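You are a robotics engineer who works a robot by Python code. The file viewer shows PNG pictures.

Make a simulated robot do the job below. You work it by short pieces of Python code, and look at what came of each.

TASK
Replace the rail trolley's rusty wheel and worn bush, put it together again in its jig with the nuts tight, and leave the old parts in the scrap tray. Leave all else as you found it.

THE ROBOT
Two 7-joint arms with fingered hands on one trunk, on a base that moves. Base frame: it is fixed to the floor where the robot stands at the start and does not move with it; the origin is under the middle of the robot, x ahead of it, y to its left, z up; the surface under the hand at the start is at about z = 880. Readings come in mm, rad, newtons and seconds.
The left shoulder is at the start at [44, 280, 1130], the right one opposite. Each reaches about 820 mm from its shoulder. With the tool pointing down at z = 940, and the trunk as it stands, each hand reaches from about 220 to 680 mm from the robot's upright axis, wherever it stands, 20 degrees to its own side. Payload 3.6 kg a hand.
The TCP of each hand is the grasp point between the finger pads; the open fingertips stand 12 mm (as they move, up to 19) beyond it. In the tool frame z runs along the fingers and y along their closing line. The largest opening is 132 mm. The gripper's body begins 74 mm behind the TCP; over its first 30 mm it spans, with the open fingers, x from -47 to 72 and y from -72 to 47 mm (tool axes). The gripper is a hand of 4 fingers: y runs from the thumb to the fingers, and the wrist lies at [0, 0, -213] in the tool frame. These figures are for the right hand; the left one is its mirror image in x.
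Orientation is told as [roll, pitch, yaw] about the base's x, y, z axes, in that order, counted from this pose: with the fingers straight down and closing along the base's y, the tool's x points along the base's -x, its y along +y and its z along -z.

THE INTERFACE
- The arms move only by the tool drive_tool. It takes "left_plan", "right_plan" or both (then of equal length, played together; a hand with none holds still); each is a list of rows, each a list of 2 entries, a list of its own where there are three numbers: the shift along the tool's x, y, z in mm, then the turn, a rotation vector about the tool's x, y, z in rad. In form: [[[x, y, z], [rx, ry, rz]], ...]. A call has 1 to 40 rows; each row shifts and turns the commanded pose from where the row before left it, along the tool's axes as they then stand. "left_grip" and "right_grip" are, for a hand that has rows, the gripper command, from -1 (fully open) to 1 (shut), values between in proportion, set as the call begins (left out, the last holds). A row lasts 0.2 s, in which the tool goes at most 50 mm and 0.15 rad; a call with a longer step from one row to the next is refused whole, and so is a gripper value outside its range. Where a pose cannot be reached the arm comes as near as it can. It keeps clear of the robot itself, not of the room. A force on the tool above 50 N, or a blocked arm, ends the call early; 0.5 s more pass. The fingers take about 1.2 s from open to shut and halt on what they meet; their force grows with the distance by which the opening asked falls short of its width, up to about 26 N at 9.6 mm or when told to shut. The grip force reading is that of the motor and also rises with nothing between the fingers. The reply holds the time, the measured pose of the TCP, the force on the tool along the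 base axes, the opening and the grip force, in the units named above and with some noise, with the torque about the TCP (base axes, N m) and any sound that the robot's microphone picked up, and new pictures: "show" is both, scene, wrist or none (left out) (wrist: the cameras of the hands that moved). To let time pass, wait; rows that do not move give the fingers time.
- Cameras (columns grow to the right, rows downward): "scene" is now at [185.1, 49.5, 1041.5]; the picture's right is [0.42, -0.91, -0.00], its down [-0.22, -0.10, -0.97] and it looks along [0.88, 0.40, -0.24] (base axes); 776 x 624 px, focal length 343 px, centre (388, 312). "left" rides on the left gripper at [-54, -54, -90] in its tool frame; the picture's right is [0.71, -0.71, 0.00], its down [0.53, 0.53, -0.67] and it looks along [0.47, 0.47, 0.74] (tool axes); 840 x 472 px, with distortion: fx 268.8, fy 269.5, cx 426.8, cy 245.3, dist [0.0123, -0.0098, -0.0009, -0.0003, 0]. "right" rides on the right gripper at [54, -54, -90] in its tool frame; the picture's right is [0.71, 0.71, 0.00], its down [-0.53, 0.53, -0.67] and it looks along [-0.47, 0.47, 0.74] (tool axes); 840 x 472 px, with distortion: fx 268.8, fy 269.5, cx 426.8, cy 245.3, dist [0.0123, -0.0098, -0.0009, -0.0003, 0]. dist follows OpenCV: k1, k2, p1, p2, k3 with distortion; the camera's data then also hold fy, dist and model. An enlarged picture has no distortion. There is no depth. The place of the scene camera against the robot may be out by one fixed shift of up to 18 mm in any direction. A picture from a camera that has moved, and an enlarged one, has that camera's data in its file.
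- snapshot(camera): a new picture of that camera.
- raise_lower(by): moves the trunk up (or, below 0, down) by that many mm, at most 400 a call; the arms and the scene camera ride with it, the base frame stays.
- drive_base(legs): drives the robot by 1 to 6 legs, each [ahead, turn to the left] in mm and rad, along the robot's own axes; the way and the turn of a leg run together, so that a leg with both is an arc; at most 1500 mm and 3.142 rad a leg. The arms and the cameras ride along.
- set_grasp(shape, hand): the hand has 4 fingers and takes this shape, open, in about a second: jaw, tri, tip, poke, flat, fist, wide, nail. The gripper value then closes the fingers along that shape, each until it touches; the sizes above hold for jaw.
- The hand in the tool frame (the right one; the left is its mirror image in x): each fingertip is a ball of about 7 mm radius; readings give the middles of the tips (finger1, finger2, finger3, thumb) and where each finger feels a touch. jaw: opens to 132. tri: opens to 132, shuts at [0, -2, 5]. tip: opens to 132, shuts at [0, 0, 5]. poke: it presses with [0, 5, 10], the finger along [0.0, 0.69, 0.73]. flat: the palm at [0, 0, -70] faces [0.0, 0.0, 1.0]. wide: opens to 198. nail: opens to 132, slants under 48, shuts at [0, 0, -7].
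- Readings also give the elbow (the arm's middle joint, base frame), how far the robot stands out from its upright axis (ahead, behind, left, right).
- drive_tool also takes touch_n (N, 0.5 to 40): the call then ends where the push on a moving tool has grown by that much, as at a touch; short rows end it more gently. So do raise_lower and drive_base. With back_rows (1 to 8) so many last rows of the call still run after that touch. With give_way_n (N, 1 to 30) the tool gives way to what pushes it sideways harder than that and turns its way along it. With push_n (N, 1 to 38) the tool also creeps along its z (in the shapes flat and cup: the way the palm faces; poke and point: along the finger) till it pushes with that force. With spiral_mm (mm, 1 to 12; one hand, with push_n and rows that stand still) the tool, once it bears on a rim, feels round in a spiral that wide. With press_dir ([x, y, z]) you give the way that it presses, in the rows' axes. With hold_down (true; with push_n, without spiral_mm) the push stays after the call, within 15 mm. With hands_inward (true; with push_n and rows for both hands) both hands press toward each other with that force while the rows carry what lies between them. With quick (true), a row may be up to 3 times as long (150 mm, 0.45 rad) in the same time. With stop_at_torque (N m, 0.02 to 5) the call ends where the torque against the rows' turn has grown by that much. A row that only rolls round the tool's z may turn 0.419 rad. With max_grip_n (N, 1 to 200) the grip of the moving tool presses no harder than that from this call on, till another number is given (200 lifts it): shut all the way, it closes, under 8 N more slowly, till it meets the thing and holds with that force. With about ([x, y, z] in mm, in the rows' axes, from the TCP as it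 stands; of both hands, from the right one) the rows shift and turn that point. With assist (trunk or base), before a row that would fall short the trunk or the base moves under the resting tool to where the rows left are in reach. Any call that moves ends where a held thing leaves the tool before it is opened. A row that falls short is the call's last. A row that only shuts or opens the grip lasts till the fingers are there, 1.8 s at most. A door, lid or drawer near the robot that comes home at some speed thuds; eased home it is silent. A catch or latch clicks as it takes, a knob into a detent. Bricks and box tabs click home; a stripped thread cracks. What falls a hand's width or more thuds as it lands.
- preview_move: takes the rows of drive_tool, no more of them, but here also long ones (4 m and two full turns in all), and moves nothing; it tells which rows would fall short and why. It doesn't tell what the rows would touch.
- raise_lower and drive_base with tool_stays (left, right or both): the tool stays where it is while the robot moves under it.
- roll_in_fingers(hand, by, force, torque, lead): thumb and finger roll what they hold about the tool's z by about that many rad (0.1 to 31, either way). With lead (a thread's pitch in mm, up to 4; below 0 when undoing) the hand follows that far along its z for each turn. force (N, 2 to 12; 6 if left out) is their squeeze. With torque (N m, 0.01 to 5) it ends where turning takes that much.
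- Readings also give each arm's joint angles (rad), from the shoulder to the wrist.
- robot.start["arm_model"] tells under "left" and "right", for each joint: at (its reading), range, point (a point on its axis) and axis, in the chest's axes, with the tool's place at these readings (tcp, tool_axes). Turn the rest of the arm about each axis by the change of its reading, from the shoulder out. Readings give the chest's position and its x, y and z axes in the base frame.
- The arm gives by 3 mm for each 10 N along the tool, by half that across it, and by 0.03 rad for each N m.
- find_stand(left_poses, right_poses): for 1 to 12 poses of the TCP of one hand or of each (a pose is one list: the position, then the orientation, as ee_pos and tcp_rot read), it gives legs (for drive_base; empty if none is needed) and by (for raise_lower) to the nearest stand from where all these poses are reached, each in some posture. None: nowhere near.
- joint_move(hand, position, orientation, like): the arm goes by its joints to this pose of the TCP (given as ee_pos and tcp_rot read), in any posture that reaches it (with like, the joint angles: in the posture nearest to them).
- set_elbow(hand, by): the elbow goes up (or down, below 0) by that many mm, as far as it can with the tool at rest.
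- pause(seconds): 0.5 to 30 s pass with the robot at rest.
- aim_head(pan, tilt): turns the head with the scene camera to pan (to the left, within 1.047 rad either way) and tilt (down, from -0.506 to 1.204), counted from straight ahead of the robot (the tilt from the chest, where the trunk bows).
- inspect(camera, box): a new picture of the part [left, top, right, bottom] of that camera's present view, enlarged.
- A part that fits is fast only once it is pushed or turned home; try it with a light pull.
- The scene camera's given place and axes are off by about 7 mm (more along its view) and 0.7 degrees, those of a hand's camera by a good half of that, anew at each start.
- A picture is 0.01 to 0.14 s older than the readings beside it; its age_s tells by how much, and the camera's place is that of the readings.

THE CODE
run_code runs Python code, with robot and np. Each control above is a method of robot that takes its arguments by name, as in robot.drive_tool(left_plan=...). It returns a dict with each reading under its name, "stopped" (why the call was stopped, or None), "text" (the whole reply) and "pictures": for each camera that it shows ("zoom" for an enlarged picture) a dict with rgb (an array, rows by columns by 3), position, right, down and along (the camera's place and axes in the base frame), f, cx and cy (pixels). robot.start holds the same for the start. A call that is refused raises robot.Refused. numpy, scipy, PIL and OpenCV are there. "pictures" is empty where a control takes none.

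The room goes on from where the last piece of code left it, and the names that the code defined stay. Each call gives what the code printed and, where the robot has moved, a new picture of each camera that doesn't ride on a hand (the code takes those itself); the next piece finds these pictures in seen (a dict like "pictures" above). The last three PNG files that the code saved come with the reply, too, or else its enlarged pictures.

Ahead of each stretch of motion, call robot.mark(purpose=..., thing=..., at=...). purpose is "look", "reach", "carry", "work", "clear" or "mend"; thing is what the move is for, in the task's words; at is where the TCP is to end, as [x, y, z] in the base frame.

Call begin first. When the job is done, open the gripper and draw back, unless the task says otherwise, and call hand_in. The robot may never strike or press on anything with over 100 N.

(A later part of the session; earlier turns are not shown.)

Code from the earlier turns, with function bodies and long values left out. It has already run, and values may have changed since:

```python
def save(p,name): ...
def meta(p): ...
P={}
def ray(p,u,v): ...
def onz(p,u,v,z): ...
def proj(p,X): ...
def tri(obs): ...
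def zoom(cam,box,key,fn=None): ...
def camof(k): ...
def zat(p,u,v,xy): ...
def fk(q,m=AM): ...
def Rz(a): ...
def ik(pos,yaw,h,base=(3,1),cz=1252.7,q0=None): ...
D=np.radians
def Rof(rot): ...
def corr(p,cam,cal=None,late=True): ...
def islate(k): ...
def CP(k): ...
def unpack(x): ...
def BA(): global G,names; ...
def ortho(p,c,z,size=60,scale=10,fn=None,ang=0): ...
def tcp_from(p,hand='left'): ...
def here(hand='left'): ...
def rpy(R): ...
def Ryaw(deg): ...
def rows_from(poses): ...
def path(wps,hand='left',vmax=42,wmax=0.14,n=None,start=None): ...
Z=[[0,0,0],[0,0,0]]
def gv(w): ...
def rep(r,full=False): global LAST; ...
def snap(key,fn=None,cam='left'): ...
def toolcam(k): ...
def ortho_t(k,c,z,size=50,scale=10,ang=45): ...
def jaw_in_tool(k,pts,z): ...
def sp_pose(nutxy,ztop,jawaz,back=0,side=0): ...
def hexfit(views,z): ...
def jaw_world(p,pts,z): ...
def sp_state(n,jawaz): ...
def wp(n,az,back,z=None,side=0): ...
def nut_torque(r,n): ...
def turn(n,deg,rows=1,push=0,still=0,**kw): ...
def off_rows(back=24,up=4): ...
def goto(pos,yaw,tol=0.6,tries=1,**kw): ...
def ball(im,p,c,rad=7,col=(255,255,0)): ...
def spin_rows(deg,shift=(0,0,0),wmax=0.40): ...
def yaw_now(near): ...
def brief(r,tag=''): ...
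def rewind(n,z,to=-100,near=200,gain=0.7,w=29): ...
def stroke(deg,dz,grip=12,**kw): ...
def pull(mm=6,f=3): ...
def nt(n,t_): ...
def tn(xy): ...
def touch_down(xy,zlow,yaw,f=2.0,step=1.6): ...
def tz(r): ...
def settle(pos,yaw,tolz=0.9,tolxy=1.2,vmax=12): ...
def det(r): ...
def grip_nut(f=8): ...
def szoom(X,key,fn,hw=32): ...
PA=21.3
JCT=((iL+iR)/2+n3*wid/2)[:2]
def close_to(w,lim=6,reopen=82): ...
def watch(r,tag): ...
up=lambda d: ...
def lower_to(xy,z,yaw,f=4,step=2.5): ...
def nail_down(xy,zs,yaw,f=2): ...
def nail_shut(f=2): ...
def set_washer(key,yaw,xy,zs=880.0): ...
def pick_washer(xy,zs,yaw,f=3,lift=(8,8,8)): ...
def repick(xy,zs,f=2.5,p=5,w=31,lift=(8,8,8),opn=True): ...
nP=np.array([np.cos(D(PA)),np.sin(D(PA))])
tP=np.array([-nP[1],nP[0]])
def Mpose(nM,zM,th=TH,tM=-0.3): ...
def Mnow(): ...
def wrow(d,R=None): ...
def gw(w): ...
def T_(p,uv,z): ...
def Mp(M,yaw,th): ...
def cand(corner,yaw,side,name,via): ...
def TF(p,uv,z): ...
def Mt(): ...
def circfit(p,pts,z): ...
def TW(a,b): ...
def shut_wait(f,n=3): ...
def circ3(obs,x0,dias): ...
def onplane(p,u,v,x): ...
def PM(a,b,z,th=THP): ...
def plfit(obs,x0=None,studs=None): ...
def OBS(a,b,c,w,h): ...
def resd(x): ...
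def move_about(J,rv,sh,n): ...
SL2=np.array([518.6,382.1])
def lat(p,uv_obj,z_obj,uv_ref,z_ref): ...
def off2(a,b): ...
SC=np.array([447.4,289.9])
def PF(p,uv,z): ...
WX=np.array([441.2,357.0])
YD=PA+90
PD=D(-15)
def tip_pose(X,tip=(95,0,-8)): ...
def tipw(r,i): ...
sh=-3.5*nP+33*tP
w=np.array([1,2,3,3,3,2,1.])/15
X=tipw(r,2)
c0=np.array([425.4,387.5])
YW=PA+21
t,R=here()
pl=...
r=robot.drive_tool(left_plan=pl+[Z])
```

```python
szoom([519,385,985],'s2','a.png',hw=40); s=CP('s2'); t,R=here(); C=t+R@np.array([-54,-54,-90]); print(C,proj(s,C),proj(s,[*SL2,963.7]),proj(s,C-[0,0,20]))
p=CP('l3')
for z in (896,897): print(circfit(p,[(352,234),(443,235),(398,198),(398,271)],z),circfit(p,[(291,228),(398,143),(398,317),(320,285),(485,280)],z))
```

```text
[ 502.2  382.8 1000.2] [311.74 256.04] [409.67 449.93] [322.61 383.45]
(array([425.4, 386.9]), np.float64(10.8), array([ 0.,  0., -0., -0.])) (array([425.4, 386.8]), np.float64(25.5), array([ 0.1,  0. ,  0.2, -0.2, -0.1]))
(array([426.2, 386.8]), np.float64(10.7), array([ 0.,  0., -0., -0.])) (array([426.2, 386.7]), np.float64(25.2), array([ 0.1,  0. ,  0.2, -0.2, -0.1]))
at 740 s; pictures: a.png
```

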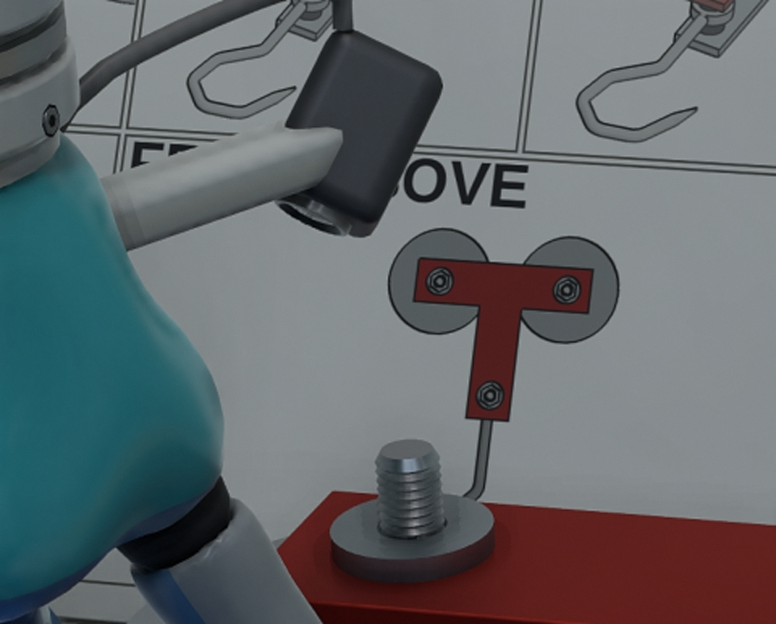

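```python
def pick2(c,zs,yaw,p=8,f=3,lift=(8,8)):
    t,R=here(); e=np.array([c[0],c[1],zs-2.5])-t; exy=np.r_[e[:2],0]; dz=e[2]
    rows=[wrow(exy*0.5+[0,0,dz*0.35],R),wrow(exy*0.5+[0,0,dz*0.35],R)]
    r=robot.drive_tool(left_plan=rows)
    r=robot.drive_tool(left_plan=[wrow([0,0,dz*0.2],R),wrow([0,0,dz*0.1],R),Z,Z],push_n=p); watch(r,'press')
    r=robot.drive_tool(left_plan=[Z]*3,left_grip=1,max_grip_n=f); watch(r,'shut')
    zoom('left',[370,200,470,290],'b','b.png')
    r=robot.drive_tool(left_plan=[up(d) for d in lift]); watch(r,'lift')
    zoom('left',[370,200,470,290],'c','c.png'); return r
r=pick2([425.9,386.8],892.7,YW)
szoom([426,387,908],'s2','a.png',hw=32)
```

```text
press t 742.1 ee [425.6, 388.1, 890.1] cam [425.67 388.36 889.34] F [-0.1, 0.8, 4.7] mean [-0.18, 0.65, 7.96] w 29.0 gf 0.9 
    tips [[-89.2, 0.3, -2.8], [-0.3, 16.9, -10.2], [94.3, -0.1, -8.5], [0.5, -18.3, -9.1]] touch [[-85.7, -4.7, -3.0], [1.4, 11.8, -7.1], [94.3, 0.2, -2.5], [0.1, -17.0, -3.7]]
shut t 742.9 ee [424.4, 387.0, 888.8] cam [425.54 388.01 889.95] F [-0.1, -0.9, 8.0] mean [-0.29, 0.02, 6.3] w 26.4 gf 3.0 
    tips [[-90.8, -0.1, -4.8], [-0.4, 18.5, -8.4], [93.4, 0.0, -6.9], [0.2, -18.0, -9.4]] touch [None, [-0.9, 17.2, -3.2], [93.4, 0.0, -2.4], [0.0, -16.4, -2.8]]
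lift t 743.9 ee [424.2, 387.9, 895.5] cam [424.97 387.95 896.34] F [0.6, 0.1, 0.0] mean None w 15.1 gf 0.0 stopped in row 2 (left hand): the held thing left the tool; the commanded pose is now the measured one
    tips [[-92.0, 0.0, -5.7], [0.8, 14.6, -6.4], [94.6, 0.2, -8.8], [0.5, -12.3, -7.3]] touch None
at 744 s; pictures: scene, b.png, c.png, a.png
```

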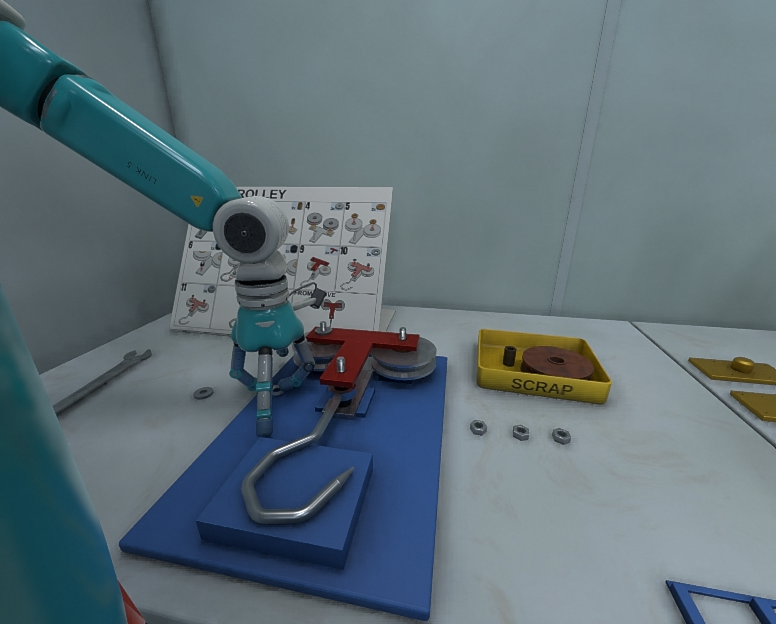

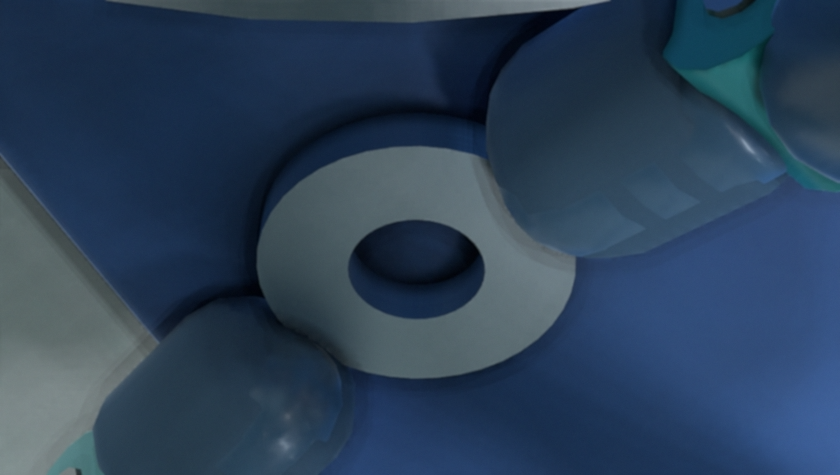

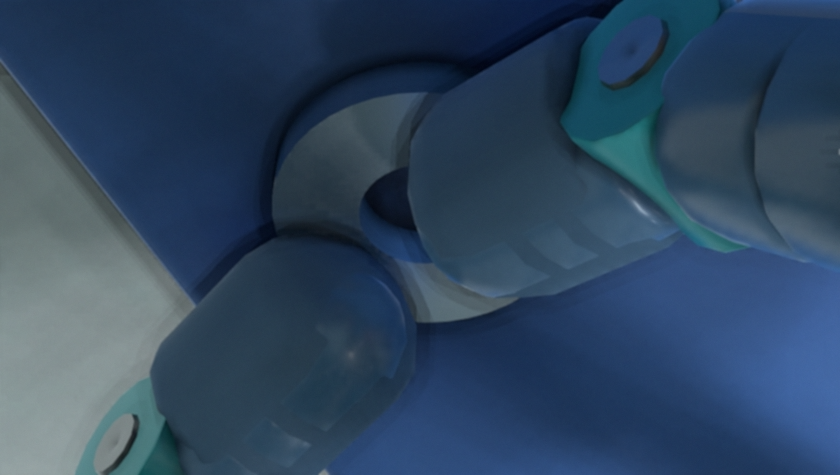

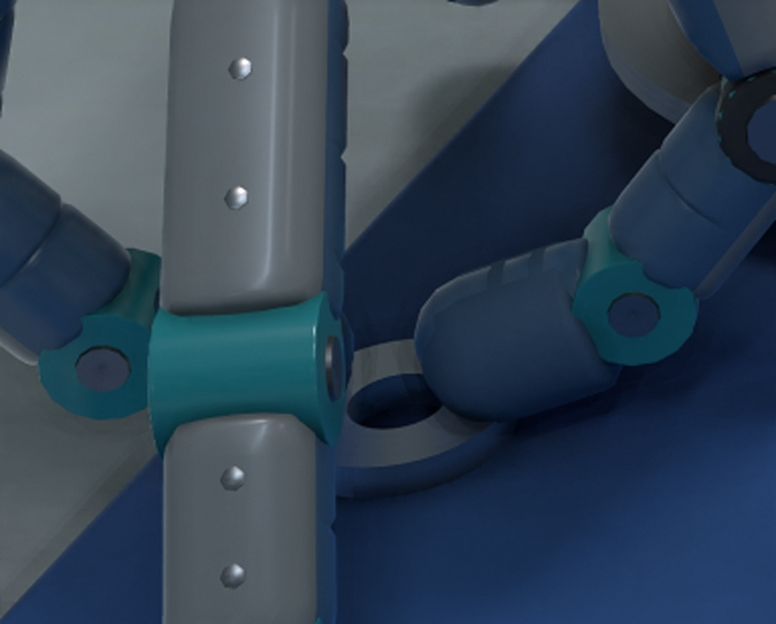

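```python
pb=CP('b'); pc=CP('c'); c1=onz(pb,416,269,896.7)[:2]; c2=circfit(pc,[(273,205),(300,142),(380,97),(440,322),(500,305)],896.7); print(c1,c2,here()[0])
c=0.5*(c1+c2[0])
r=robot.drive_tool(left_plan=[up(1.5)],left_grip=gv(31),max_grip_n=10); watch(r,'open')
zoom('left',[370,200,470,290],'a','a.png')
```

```text
Traceback (most recent call last):
  File "code220", line 1, in <module>
    pb=CP('b'); pc=CP('c'); c1=onz(pb,416,269,896.7)[:2]; c2=circfit(pc,[(273,205),(300,142),(380,97),(440,322),(500,305)],896.7); print(c1,c2,here()[0])
  File "code13", line 33, in CP
    def CP(k): return corr(P[k],camof(k),None,islate(k))
                                ~~~~~^^^
  File "code8", line 28, in camof
    def camof(k): return {'s':'scene','l':'left','r':'right'}[k[0]]
                         ~~~~~~~~~~~~~~~~~~~~~~~~~~~~~~~~~~~~^^^^^^
KeyError: 'b'
at 744 s; pictures: none, as the robot has not moved
```

```python
P['lb']=P['b']; P['lc']=P['c']
pb=CP('lb'); pc=CP('lc'); c1=onz(pb,416,269,896.7)[:2]; c2=circfit(pc,[(273,205),(300,142),(380,97),(440,322),(500,305)],896.7); print(c1,c2,here()[0])
r=robot.drive_tool(left_plan=[up(1.5)],left_grip=gv(31),max_grip_n=10); watch(r,'open')
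zoom('left',[370,200,470,290],'la','a.png')
```

```text
[424.83 388.33] (array([424.2, 387.7]), np.float64(24.8), array([-0. , -0.1,  0.1,  0.2, -0.1])) [424.97 387.95 896.34]
open t 744.9 ee [425.3, 387.2, 898.6] cam [425.22 388.2  898.78] F [0.0, -0.6, 0.4] mean None w 27.6 gf 0.1 
    tips [[-90.6, 0.8, -4.3], [0.5, 20.9, -7.0], [96.1, 0.4, -10.3], [-0.6, -21.9, -6.7]] touch None
at 745 s; pictures: scene, a.png
```

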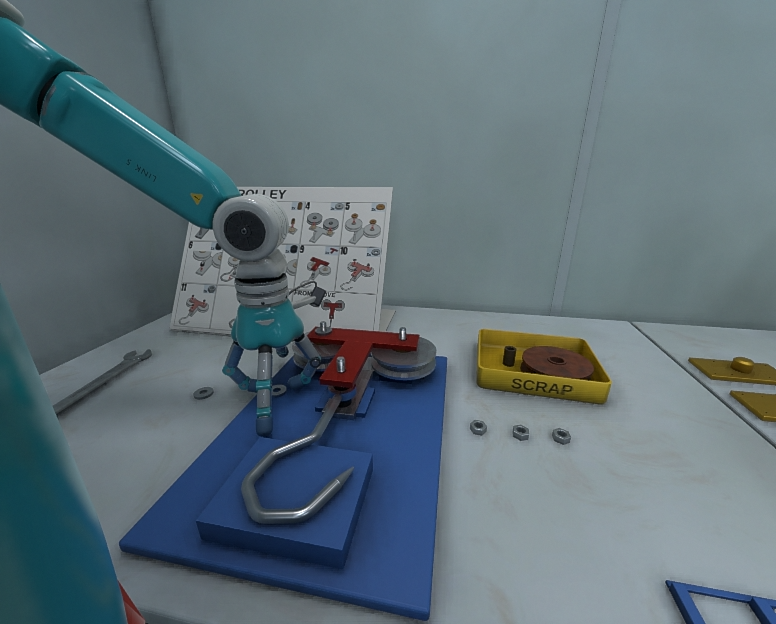

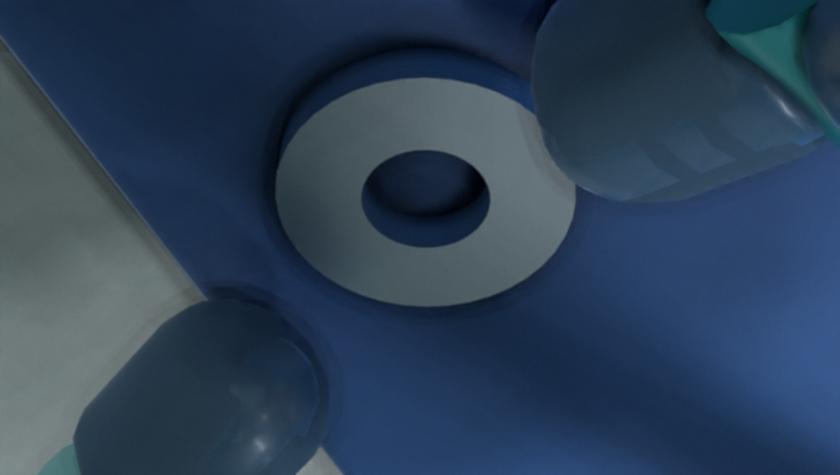

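```python
def wcen(key,pts,dia=25.15):
    p=CP(key); t=tcp_from(P[key],'left')[0] if False else here()[0]
    zs=np.arange(t[2]-25,t[2]+10,0.25); best=[]
    for z in zs:
        X=np.array([onz(p,u,v,z)[:2] for u,v in pts]); A=np.c_[2*X,np.ones(len(X))]; s=np.linalg.lstsq(A,(X**2).sum(1),rcond=None)[0]; best.append((abs(2*np.sqrt(s[2]+s[:2]@s[:2])-dia),z,s[:2]))
    b=min(best,key=lambda q:q[0]); return np.r_[b[2],b[1]]
W3=wcen('la',[(276,190),(576,195),(425,77),(425,307)]); print(W3,here()[0])
c=0.5*(W3[:2]+onz(CP('la'),426,198.5,896.3)[:2]); print(c)
t,R=here(); e=np.r_[c,890.3]-t
r=robot.drive_tool(left_plan=[wrow([e[0],e[1],e[2]*0.45],R),wrow([0,0,e[2]*0.35],R),wrow([0,0,e[2]*0.1],R),Z,Z],push_n=5); watch(r,'press')
r=robot.drive_tool(left_plan=[Z]*2,left_grip=gv(17.5),max_grip_n=5); watch(r,'shut')
zoom('left',[370,200,470,290],'lb','b.png')
```

```text
[424.09 387.8  896.78] [425.22 388.2  898.78]
[423.98 387.82]
press t 746.4 ee [423.9, 387.9, 890.5] cam [424.35 388.31 890.67] F [-0.2, -0.6, 5.5] mean [-1.11, -0.21, 6.73] w 31.4 gf 0.1 
    tips [[-90.6, 0.8, -4.3], [0.1, 20.6, -8.0], [96.1, 0.4, -10.3], [0.6, -22.4, -7.2]] touch [None, [-0.3, 20.0, -1.3], None, [0.5, -21.0, -0.7]]
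shut t 747.3 ee [423.5, 386.2, 890.1] cam [425.31 387.57 889.52] F [-0.2, -1.0, 3.9] mean [-0.35, -0.18, 5.61] w 23.8 gf 5.0 
    tips [[-92.4, 0.1, -6.3], [-0.3, 15.6, -7.9], [93.7, 0.1, -7.8], [0.3, -17.1, -8.0]] touch [None, [1.7, 13.1, -5.0], [93.7, 0.9, -1.9], [-2.0, -15.1, -3.4]]
at 747 s; pictures: scene, b.png
```

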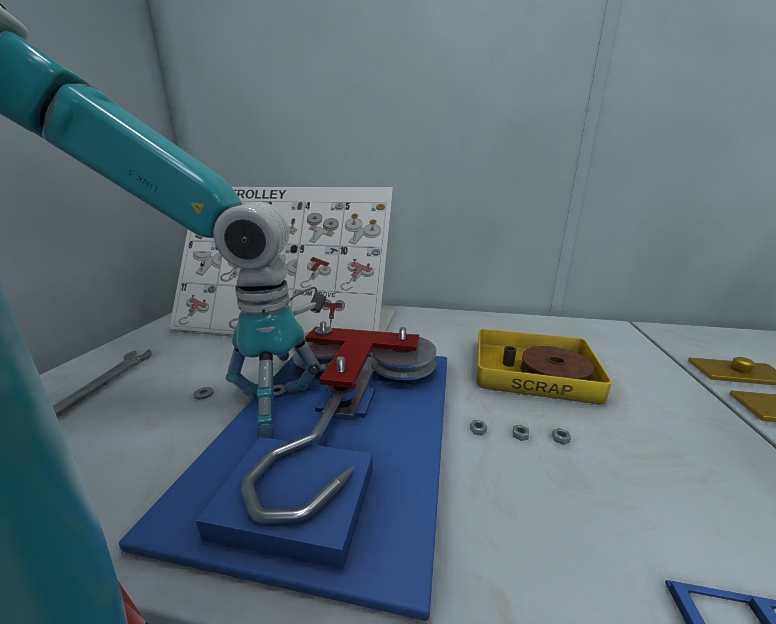

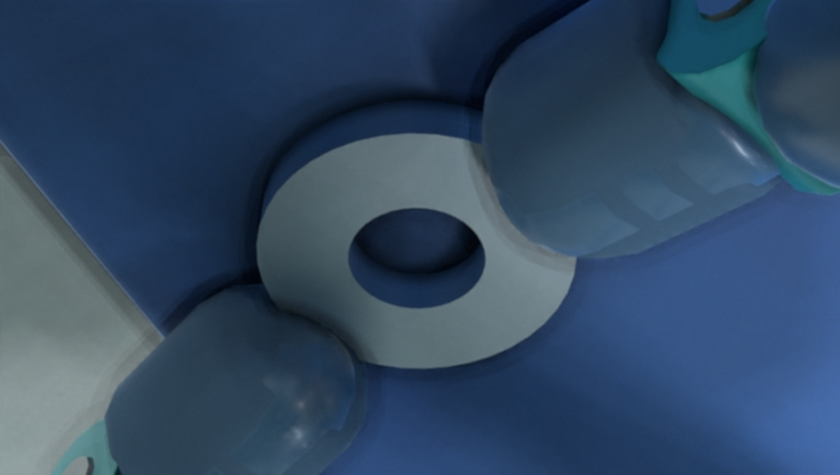

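```python
r=robot.drive_tool(left_plan=[up(0.8)]*3,max_grip_n=3.5); watch(r,'ease')
zoom('left',[370,200,470,290],'lb','b.png')
```

```text
ease t 748.2 ee [422.4, 387.5, 892.2] cam [423.71 387.25 891.93] F [0.5, 1.0, 2.8] mean None w 21.8 gf 3.6 
    tips [[-87.1, 0.7, -2.6], [-0.3, 15.6, -7.9], [90.7, -0.3, -5.0], [0.3, -17.1, -8.0]] touch [[-85.1, -4.8, -0.3], [1.2, 10.8, -2.9], [91.0, 0.7, 0.3], [-2.4, -13.5, -2.9]]
at 748 s; pictures: scene, b.png
```

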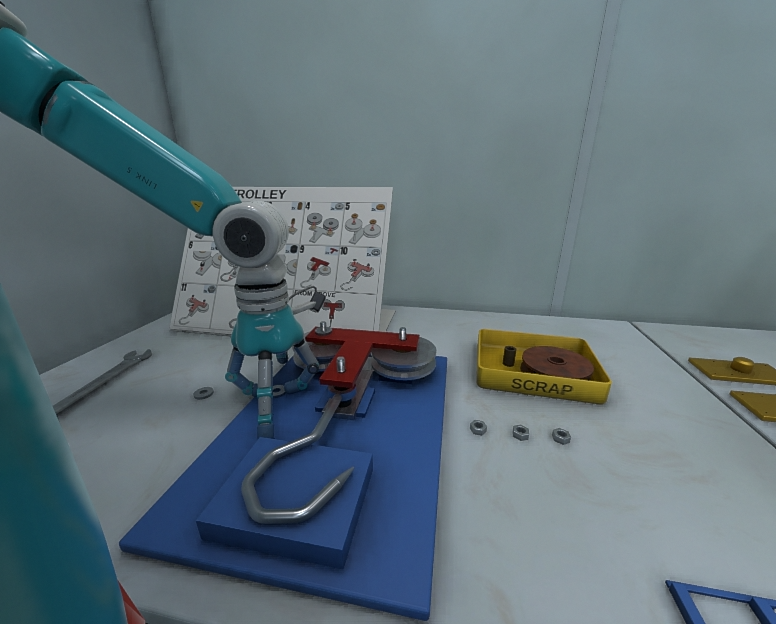

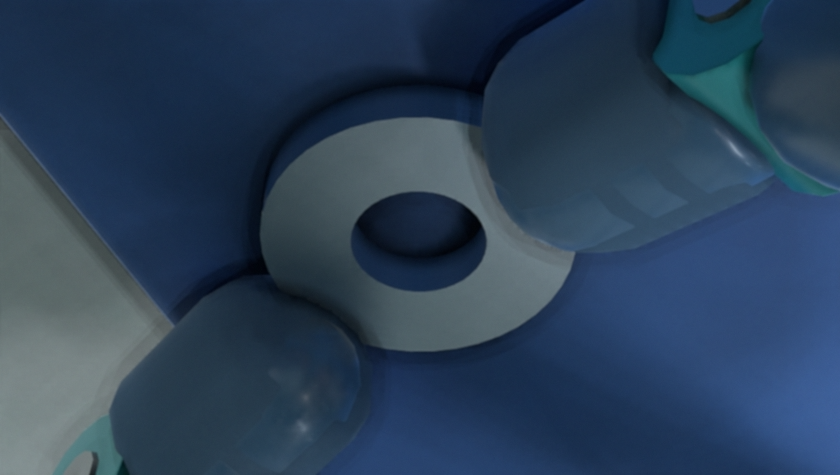

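```python
r=robot.drive_tool(left_plan=[up(-0.5),Z],left_grip=1,max_grip_n=5.5); watch(r,'squeeze')
zoom('left',[370,200,470,290],'lb','b.png')
```

```text
squeeze t 749.1 ee [424.2, 389.0, 893.1] cam [424.09 387.02 892.45] F [-0.7, 2.0, 6.1] mean None w 19.9 gf 5.7 
    tips [[-85.0, -0.2, -0.7], [0.0, 15.4, -8.0], [90.4, 0.0, -3.5], [0.2, -17.3, -6.5]] touch [[-82.5, -4.6, 0.2], [2.6, 11.1, -1.8], [89.4, -0.4, 1.7], [-2.6, -12.9, -1.8]]
at 749 s; pictures: scene, b.png
```

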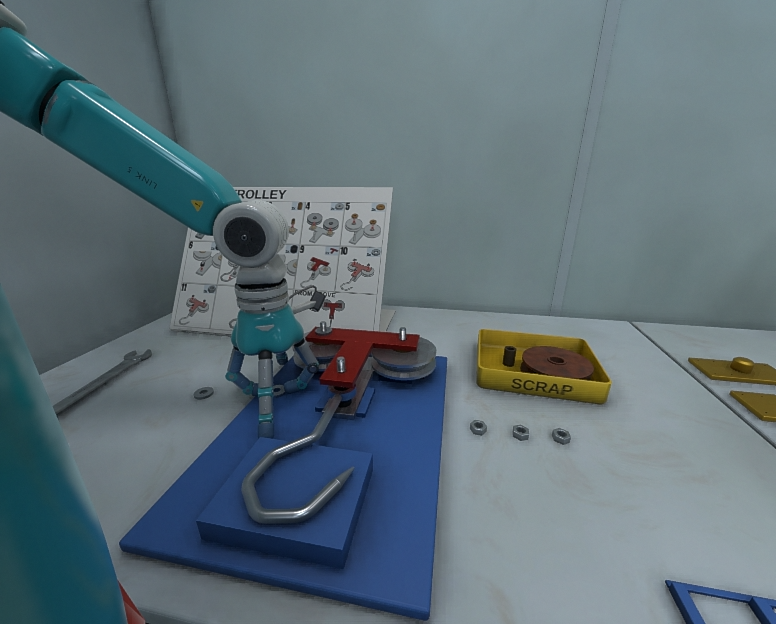

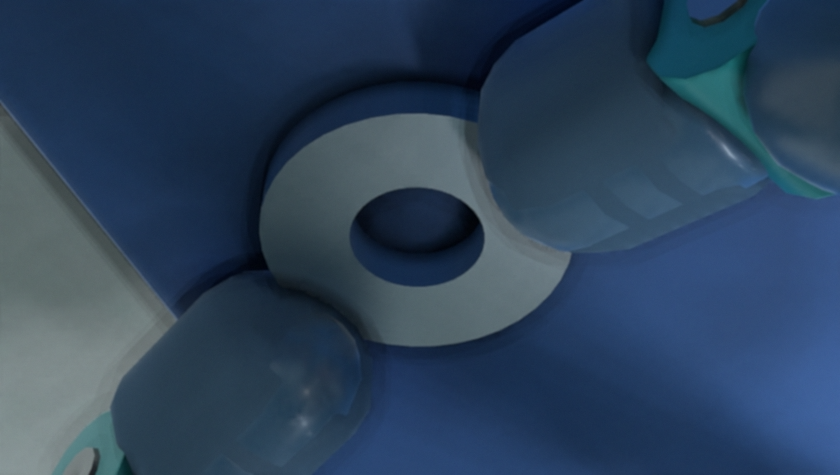

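```python
r=robot.drive_tool(left_plan=[up(8),up(8)],max_grip_n=2.6); watch(r,'lift')
zoom('left',[370,200,470,290],'lc','c.png'); szoom([424,388,908],'s2','a.png',hw=32)
```

```text
lift t 750.0 ee [423.1, 388.5, 906.5] cam [425.24 387.91 906.27] F [-0.1, -0.6, 0.6] mean None w 19.1 gf 3.4 
    tips [[-82.5, -0.2, -0.8], [0.3, 14.7, -6.9], [84.4, 1.3, -1.1], [-0.1, -16.4, -7.0]] touch [None, [-0.2, 10.9, -1.2], None, [1.9, -12.3, -0.6]]
at 750 s; pictures: scene, c.png, a.png
```

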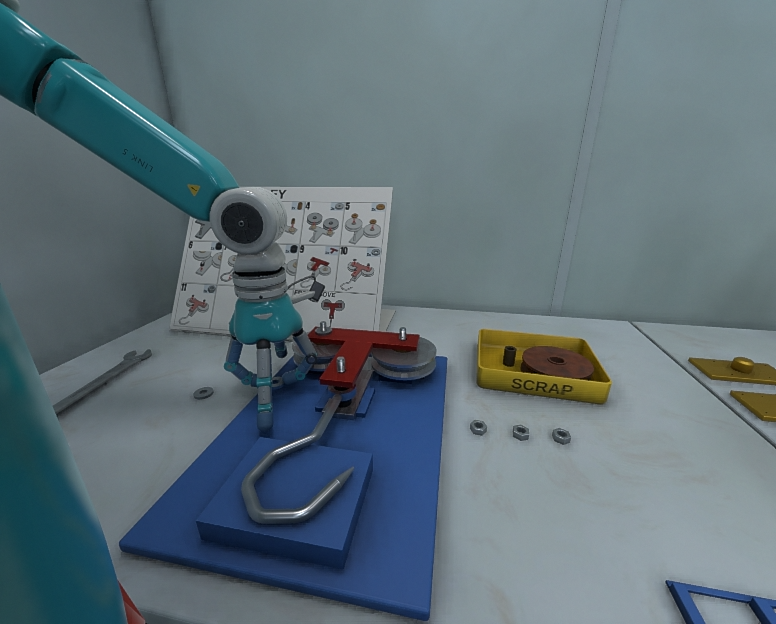

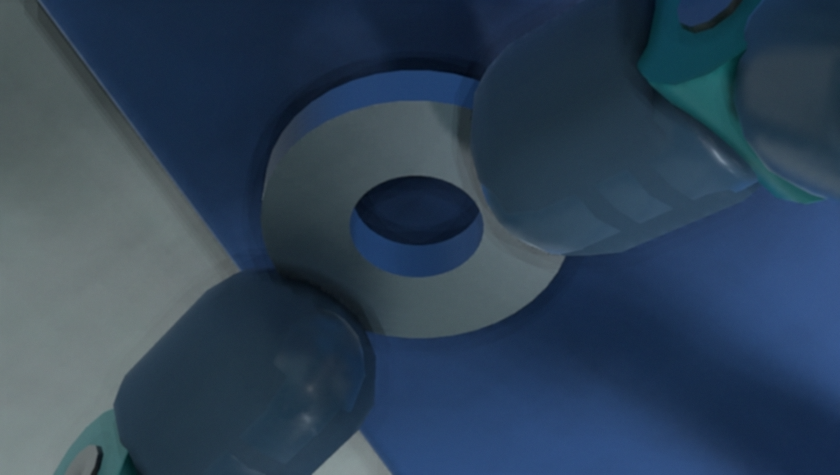

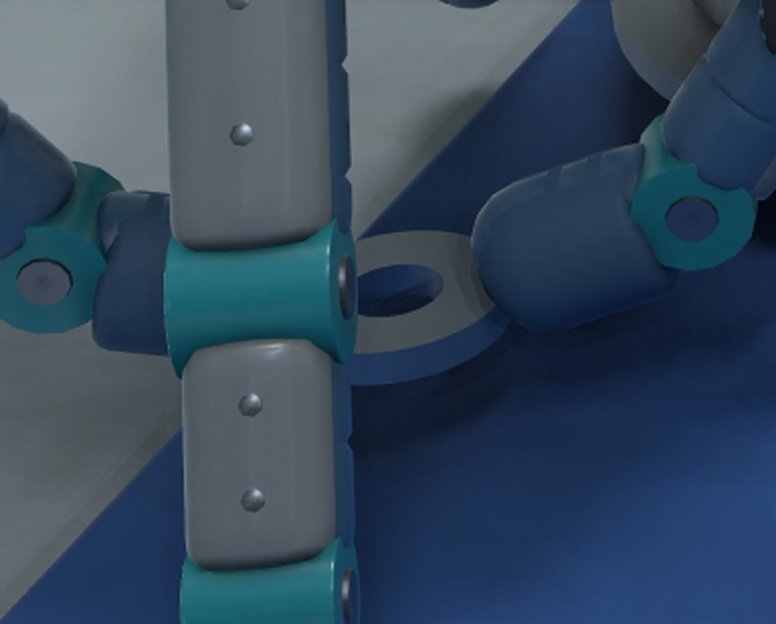

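```python
robot.mark(purpose='carry',thing='steel washer',at=[447,290,953])
t,R=here()
pl=path([([t[0],t[1]-2,942],YW),([432,356,970],YW),([444,305,972],YW),([SC[0],SC[1],970],YW)],vmax=17)
print(len(pl)); r=robot.drive_tool(left_plan=pl+[Z]); watch(r,'over')
zoom('left',[370,175,480,290],'l3','a.png'); szoom([*SC,962],'s2','b.png',hw=30)
```

```text
11
over t 752.8 ee [446.2, 291.4, 971.5] cam [446.54 290.68 969.88] F [-0.1, 0.3, -0.3] mean None w 19.1 gf 2.0 
    tips [[-86.7, -0.4, -3.1], [0.3, 14.7, -6.9], [86.8, 0.2, -2.4], [-0.1, -16.4, -7.0]] touch [None, [1.1, 11.0, -1.3], None, [0.8, -11.8, -1.3]]
at 753 s; pictures: scene, a.png, b.png
```

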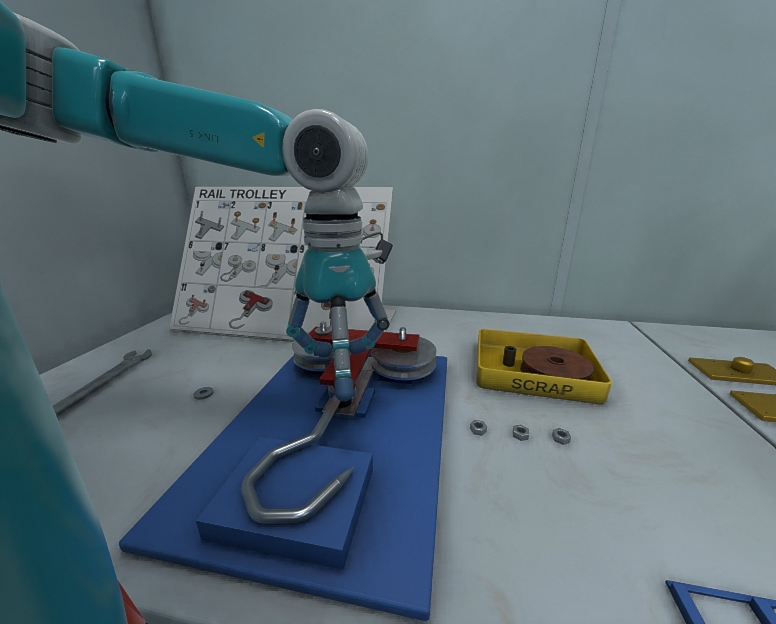

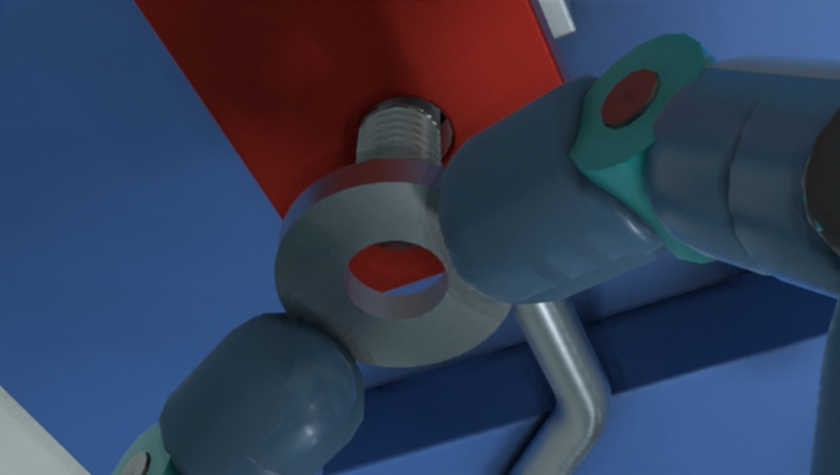

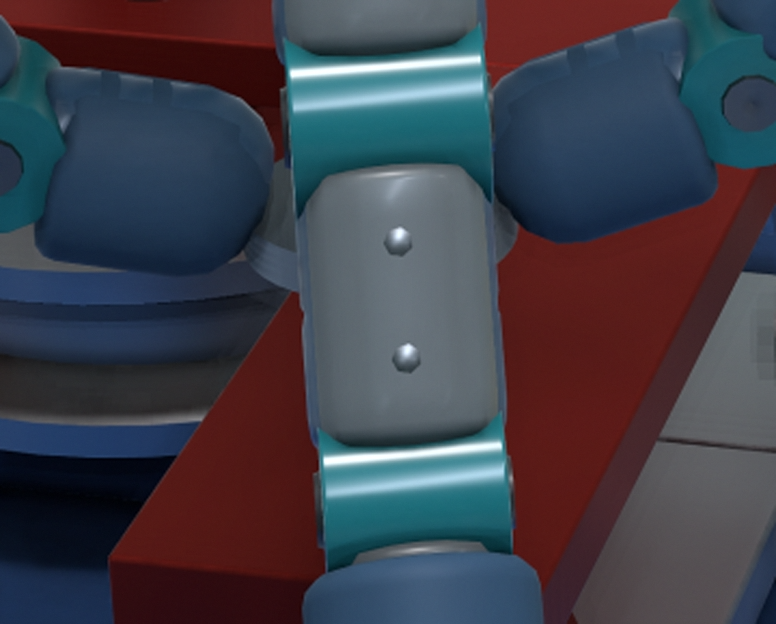

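```python
p=CP('l3'); s=CP('s2'); t,R=here()
Wc=wcen('l3',[(275,268),(396,182),(396,367),(300,325),(500,322)]); print('washer by size',Wc,'tcp',t)
for z in (t[2]+2.2,t[2]+3.2): print(z,onz(p,396,280.5,z))
E=onz(p,399,249,962.7); o=ray(p,399,249)[0]; v=(E-o)[:2]; v/=np.linalg.norm(v); print('stud from far edge',E[:2]-5*v,'from base',onz(p,399,140,946.8)[:2],'known',SC)
print('scene lateral',lat(s,(381.5,225),972,tuple(proj(s,[447.13,289.48,963.7])),963.7), tri([(p,396,280.5),(s,381.5,213)]))
```

```text
washer by size [446.22 290.89 972.13] tcp [446.54 290.68 969.88]
972.0838421277671 [446.21 291.05 972.08]
973.0838421277671 [447.1  290.97 973.08]
stud from far edge [447.54 290.7 ] from base [446.29 291.11] known [447.4 289.9]
scene lateral (array([-0.66,  0.75]), 0.04890726228321555) (array([447.17, 290.38, 972.51]), [0.8, 0.8])
at 753 s; pictures: none, as the robot has not moved
```

```python
r=robot.drive_tool(left_plan=[wrow([0.3,-0.1,-2.0],R),wrow([0.1,0,-1.5],R)]+[wrow([0,0,-1.5],R)]*3+[wrow([0,0,-2.5],R)]*3,touch_n=1.8); watch(r,'low')
zoom('left',[370,175,480,290],'l3','a.png')
```

```text
low t 754.7 ee [447.6, 290.2, 962.6] cam [447.26 289.65 963.95] F [-0.8, -0.6, 0.2] mean None w 18.4 gf 1.8 stopped in row 7 (left hand): the force on the tool changed by as much as was asked; the commanded pose now lies on the row's line, as far along as the tool got
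    tips [[-88.3, -0.4, -3.0], [-0.2, 16.0, -6.7], [88.0, -0.6, -3.3], [-0.1, -16.4, -7.0]] touch [None, [1.1, 11.1, -0.9], None, [-0.8, -11.0, -1.3]]
at 755 s; pictures: scene, a.png
```

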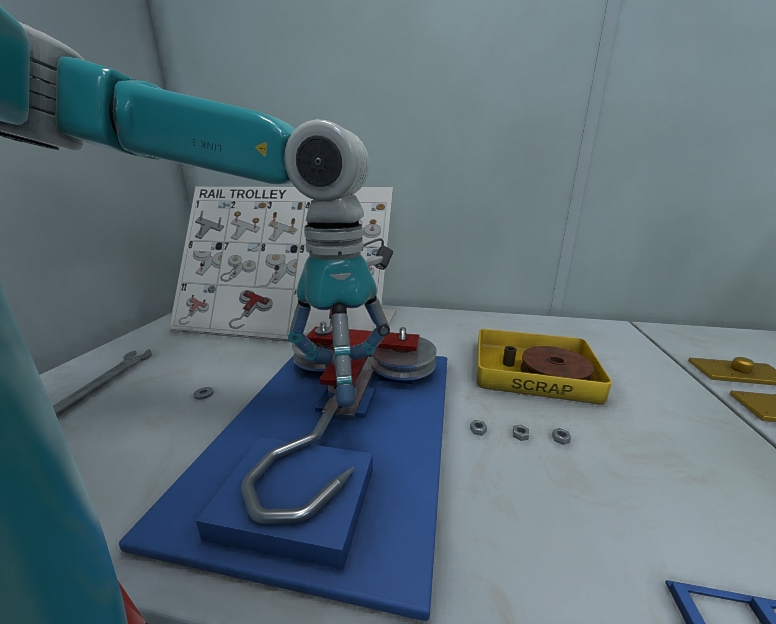

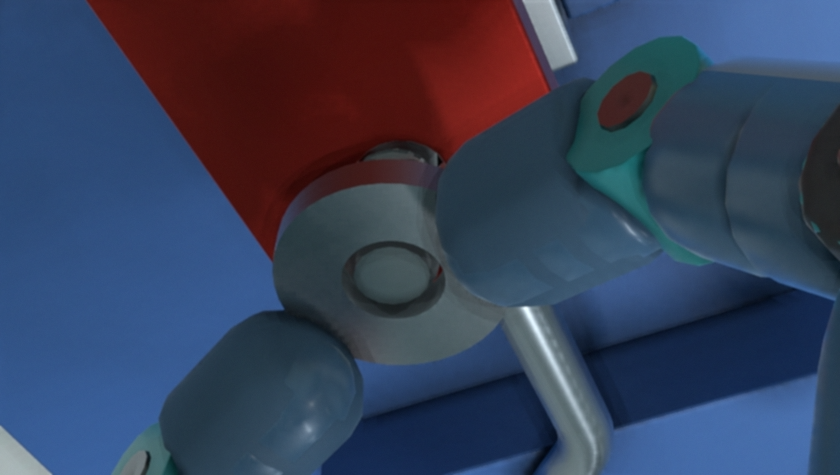

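```python
t,R=here()
r=robot.drive_tool(left_plan=[wrow([0,0,-3],R)]*3,touch_n=3.5); watch(r,'low')
robot.mark(purpose='clear',thing='steel washer',at=[447,290,975])
r=robot.drive_tool(left_plan=[Z],left_grip=gv(31),max_grip_n=10); watch(r,'open')
zoom('left',[370,175,480,290],'l3','a.png')
```

```text
low t 755.6 ee [447.2, 289.4, 954.0] cam [447.37 290.06 954.54] F [-1.0, 1.3, -0.7] mean None w 18.0 gf 2.5 
    tips [[-88.3, -0.4, -3.0], [-0.1, 15.2, -6.7], [88.0, -0.6, -3.3], [-0.1, -16.4, -7.0]] touch [None, [-0.4, 11.1, -0.2], None, [-0.5, -11.4, -1.5]]
open t 757.1 ee [447.2, 288.9, 953.9] cam [447.34 289.59 954.47] F [-0.4, -0.3, 0.8] mean [-0.12, 0.31, -0.03] w 30.7 gf 0.0 
    tips [[-94.9, 0.2, -8.9], [-0.5, 21.5, -7.2], [92.3, -0.7, -5.3], [0.2, -21.9, -6.8]] touch None
at 757 s; pictures: scene, a.png
```

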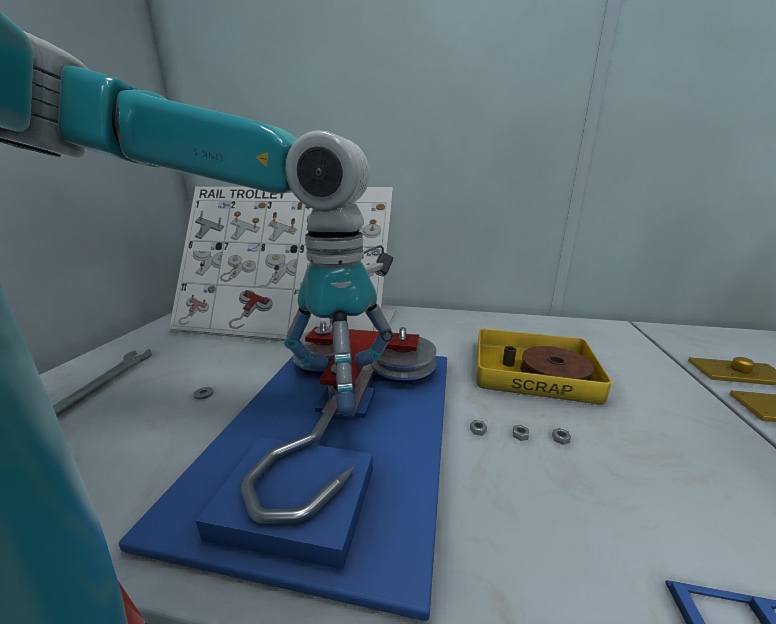

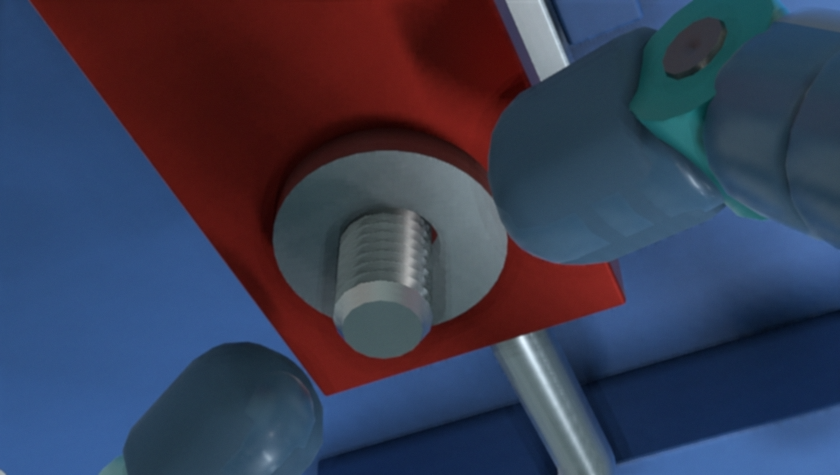

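```python
t,R=here(); c0=np.array([377.3,485.8]); YR=-20
robot.mark(purpose='reach',thing='steel washer',at=[377,486,878])
pl=path([([t[0],t[1]+1,975],YW),([425,345,990],30),([385,465,965],-12),([*c0,925],YR),([*c0,897],YR)],vmax=38,wmax=0.14)
r=robot.drive_tool(left_plan=pl+[Z]); watch(r,'over')
zoom('left',[370,160,480,280],'l3','a.png'); szoom([*SC,955],'s2','b.png',hw=28)
```

```text
over t 760.1 ee [378.1, 485.4, 894.9] cam [377.92 486.17 894.58] F [0.4, -0.7, -0.5] mean None w 30.7 gf 0.1 
    tips [[-93.9, 0.2, -7.3], [-0.5, 21.5, -7.2], [94.1, -0.9, -7.1], [0.2, -21.9, -6.8]] touch None
at 760 s; pictures: scene, a.png, b.png
```

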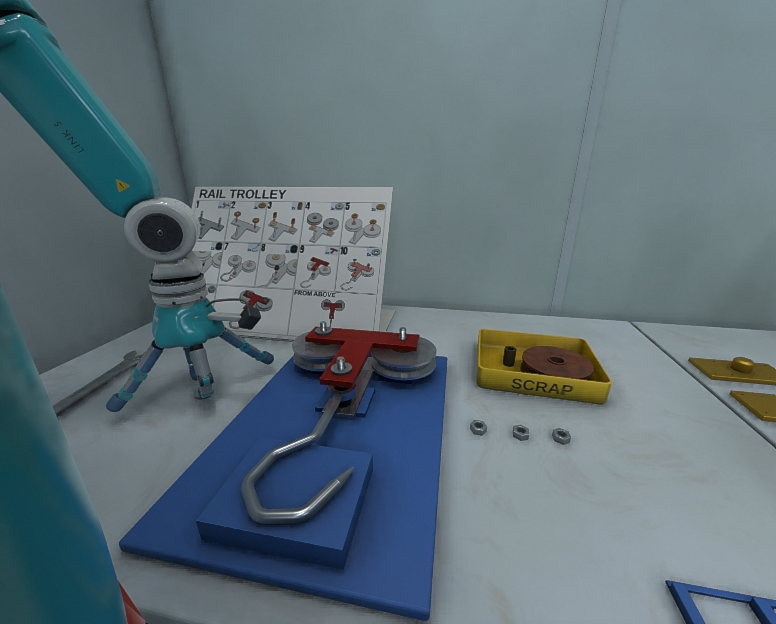

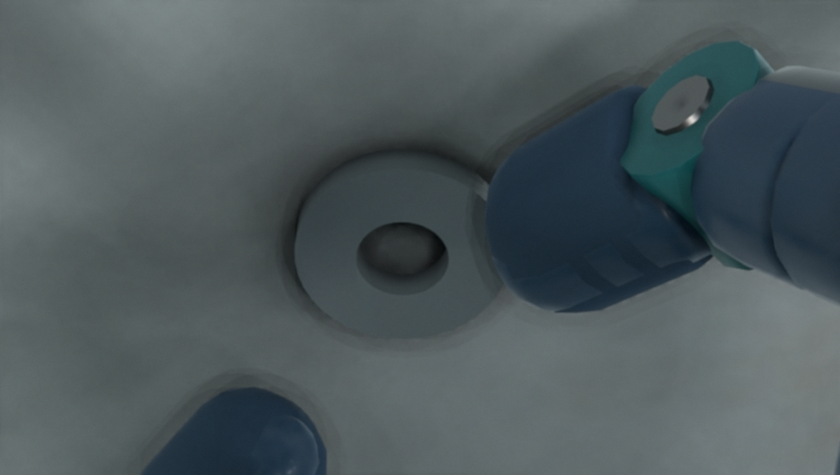

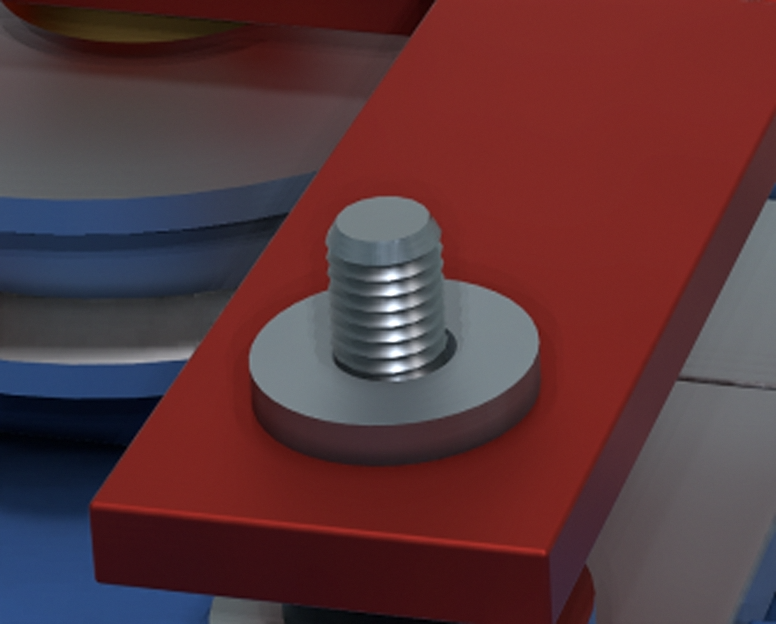

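```python
p=CP('l3'); c=onz(p,402.5,258.5,884)[:2]; print(c)
t,R=here(); e=np.r_[c,877.8]-t
r=robot.drive_tool(left_plan=[wrow([e[0]*0.5,e[1]*0.5,e[2]*0.3],R),wrow([e[0]*0.5,e[1]*0.5,e[2]*0.35],R)])
r=robot.drive_tool(left_plan=[wrow([0,0,e[2]*0.2],R),wrow([0,0,e[2]*0.1],R),Z,Z],push_n=4.5); watch(r,'press')
r=robot.drive_tool(left_plan=[Z]*2,left_grip=1,max_grip_n=4); watch(r,'shut')
zoom('left',[370,200,470,290],'lb','b.png')
```

```text
[377.43 486.89]
press t 762.2 ee [378.0, 486.3, 879.0] cam [378.05 486.37 878.26] F [-1.4, -0.2, 5.3] mean [-0.62, 0.33, 5.38] w 31.9 gf 0.0 
    tips [[-97.5, 0.0, -10.7], [-0.4, 21.7, -7.6], [93.7, -0.5, -7.8], [0.2, -21.9, -6.8]] touch [None, [-0.3, 20.4, -0.6], None, [-0.3, -21.2, -1.2]]
shut t 763.1 ee [377.9, 488.1, 879.4] cam [379.21 486.02 879.63] F [0.2, -0.7, 2.5] mean [-0.12, -0.18, 5.05] w 20.0 gf 4.0 
    tips [[-95.7, -0.1, -9.1], [-0.1, 15.9, -7.6], [92.5, 0.1, -7.2], [1.0, -15.5, -7.0]] touch [None, [-0.5, 13.6, -3.2], None, [-0.1, -13.2, -3.8]]
at 763 s; pictures: scene, b.png
```

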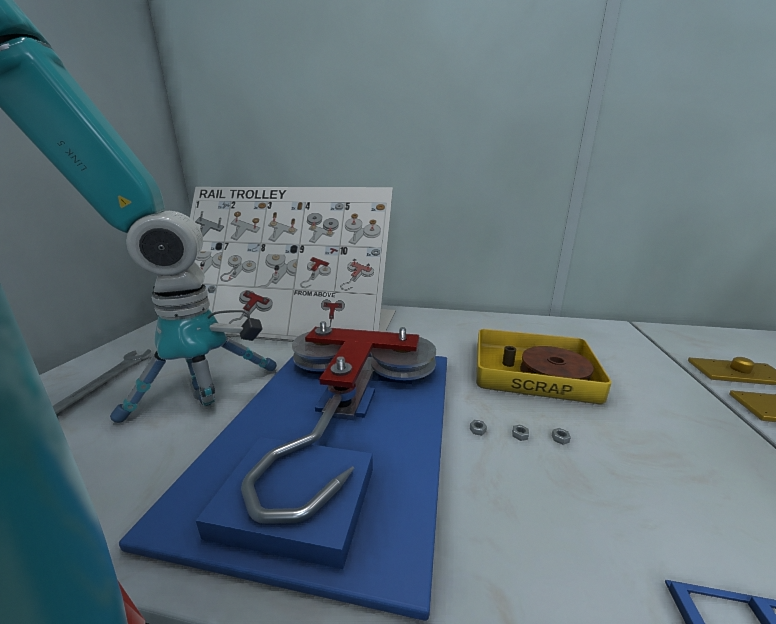

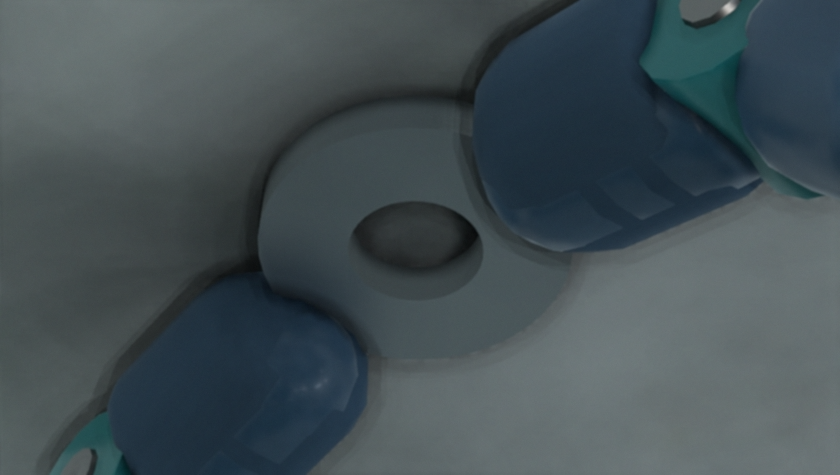

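```python
robot.mark(purpose='carry',thing='steel washer',at=[562,270,954])
r=robot.drive_tool(left_plan=[up(8),up(8),up(8)],max_grip_n=2.8); watch(r,'lift')
zoom('left',[370,200,470,290],'lc','c.png')
```

```text
lift t 764.2 ee [377.3, 485.6, 901.7] cam [377.93 484.19 901.1 ] F [-0.4, 0.4, -0.4] mean None w 18.1 gf 3.2 
    tips [[-87.9, 0.1, -3.1], [-0.7, 15.4, -7.4], [85.9, -0.6, -0.7], [1.0, -15.5, -7.0]] touch [None, [1.0, 11.0, -0.8], None, [-0.4, -12.2, -0.6]]
at 764 s; pictures: scene, c.png
```

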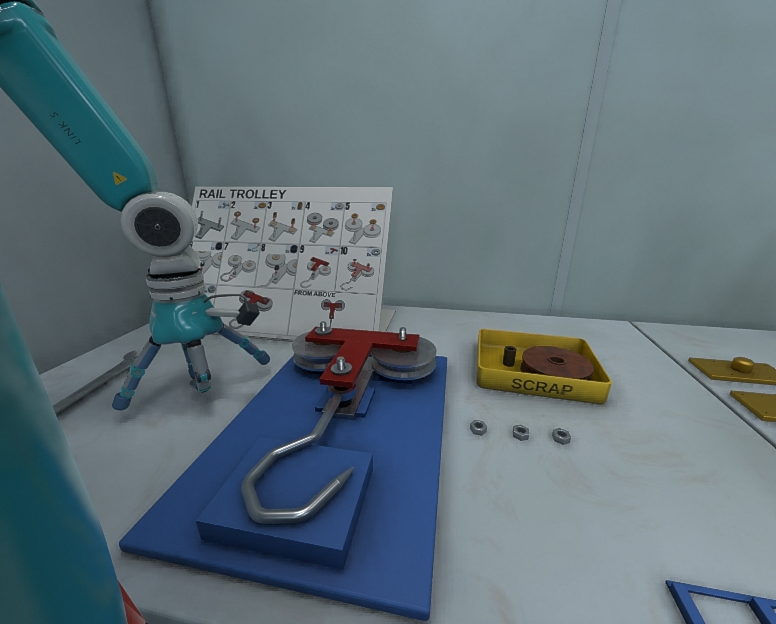

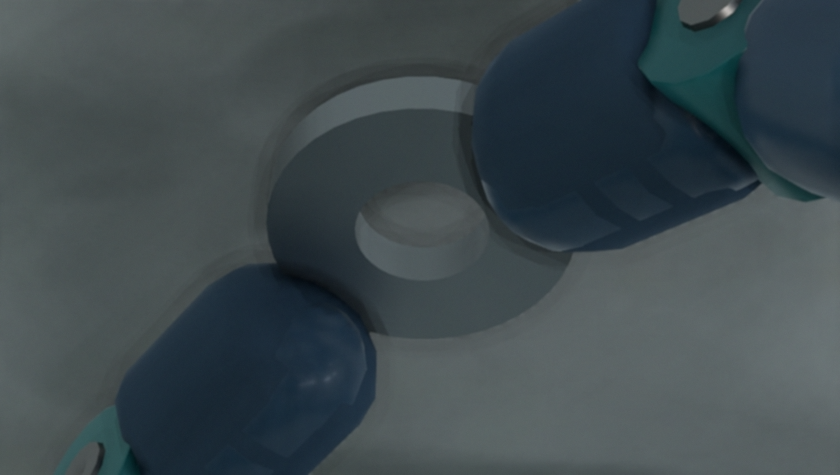

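```python
SR=np.array([561.6,269.9]); t,R=here()
pl=path([([386,474,945],YR),([418,437,979],YR),([480,365,981],YR),([548,286,974],YR),([*SR,970],YR)],vmax=20)
print(len(pl)); r=robot.drive_tool(left_plan=pl+[Z]); watch(r,'over')
zoom('left',[370,175,480,290],'l3','a.png'); szoom([*SR,965],'s2','b.png',hw=26)
```

```text
19
over t 768.3 ee [561.9, 274.1, 969.9] cam [561.43 274.06 970.79] F [0.1, 0.8, -0.5] mean None w 17.8 gf 2.5 
    tips [[-86.9, 0.4, -2.3], [-0.7, 15.4, -7.4], [86.6, 0.1, -1.6], [1.0, -15.5, -7.0]] touch [None, [-0.4, 10.8, -1.3], None, [-0.2, -11.8, -0.8]]
at 768 s; pictures: scene, a.png, b.png
```

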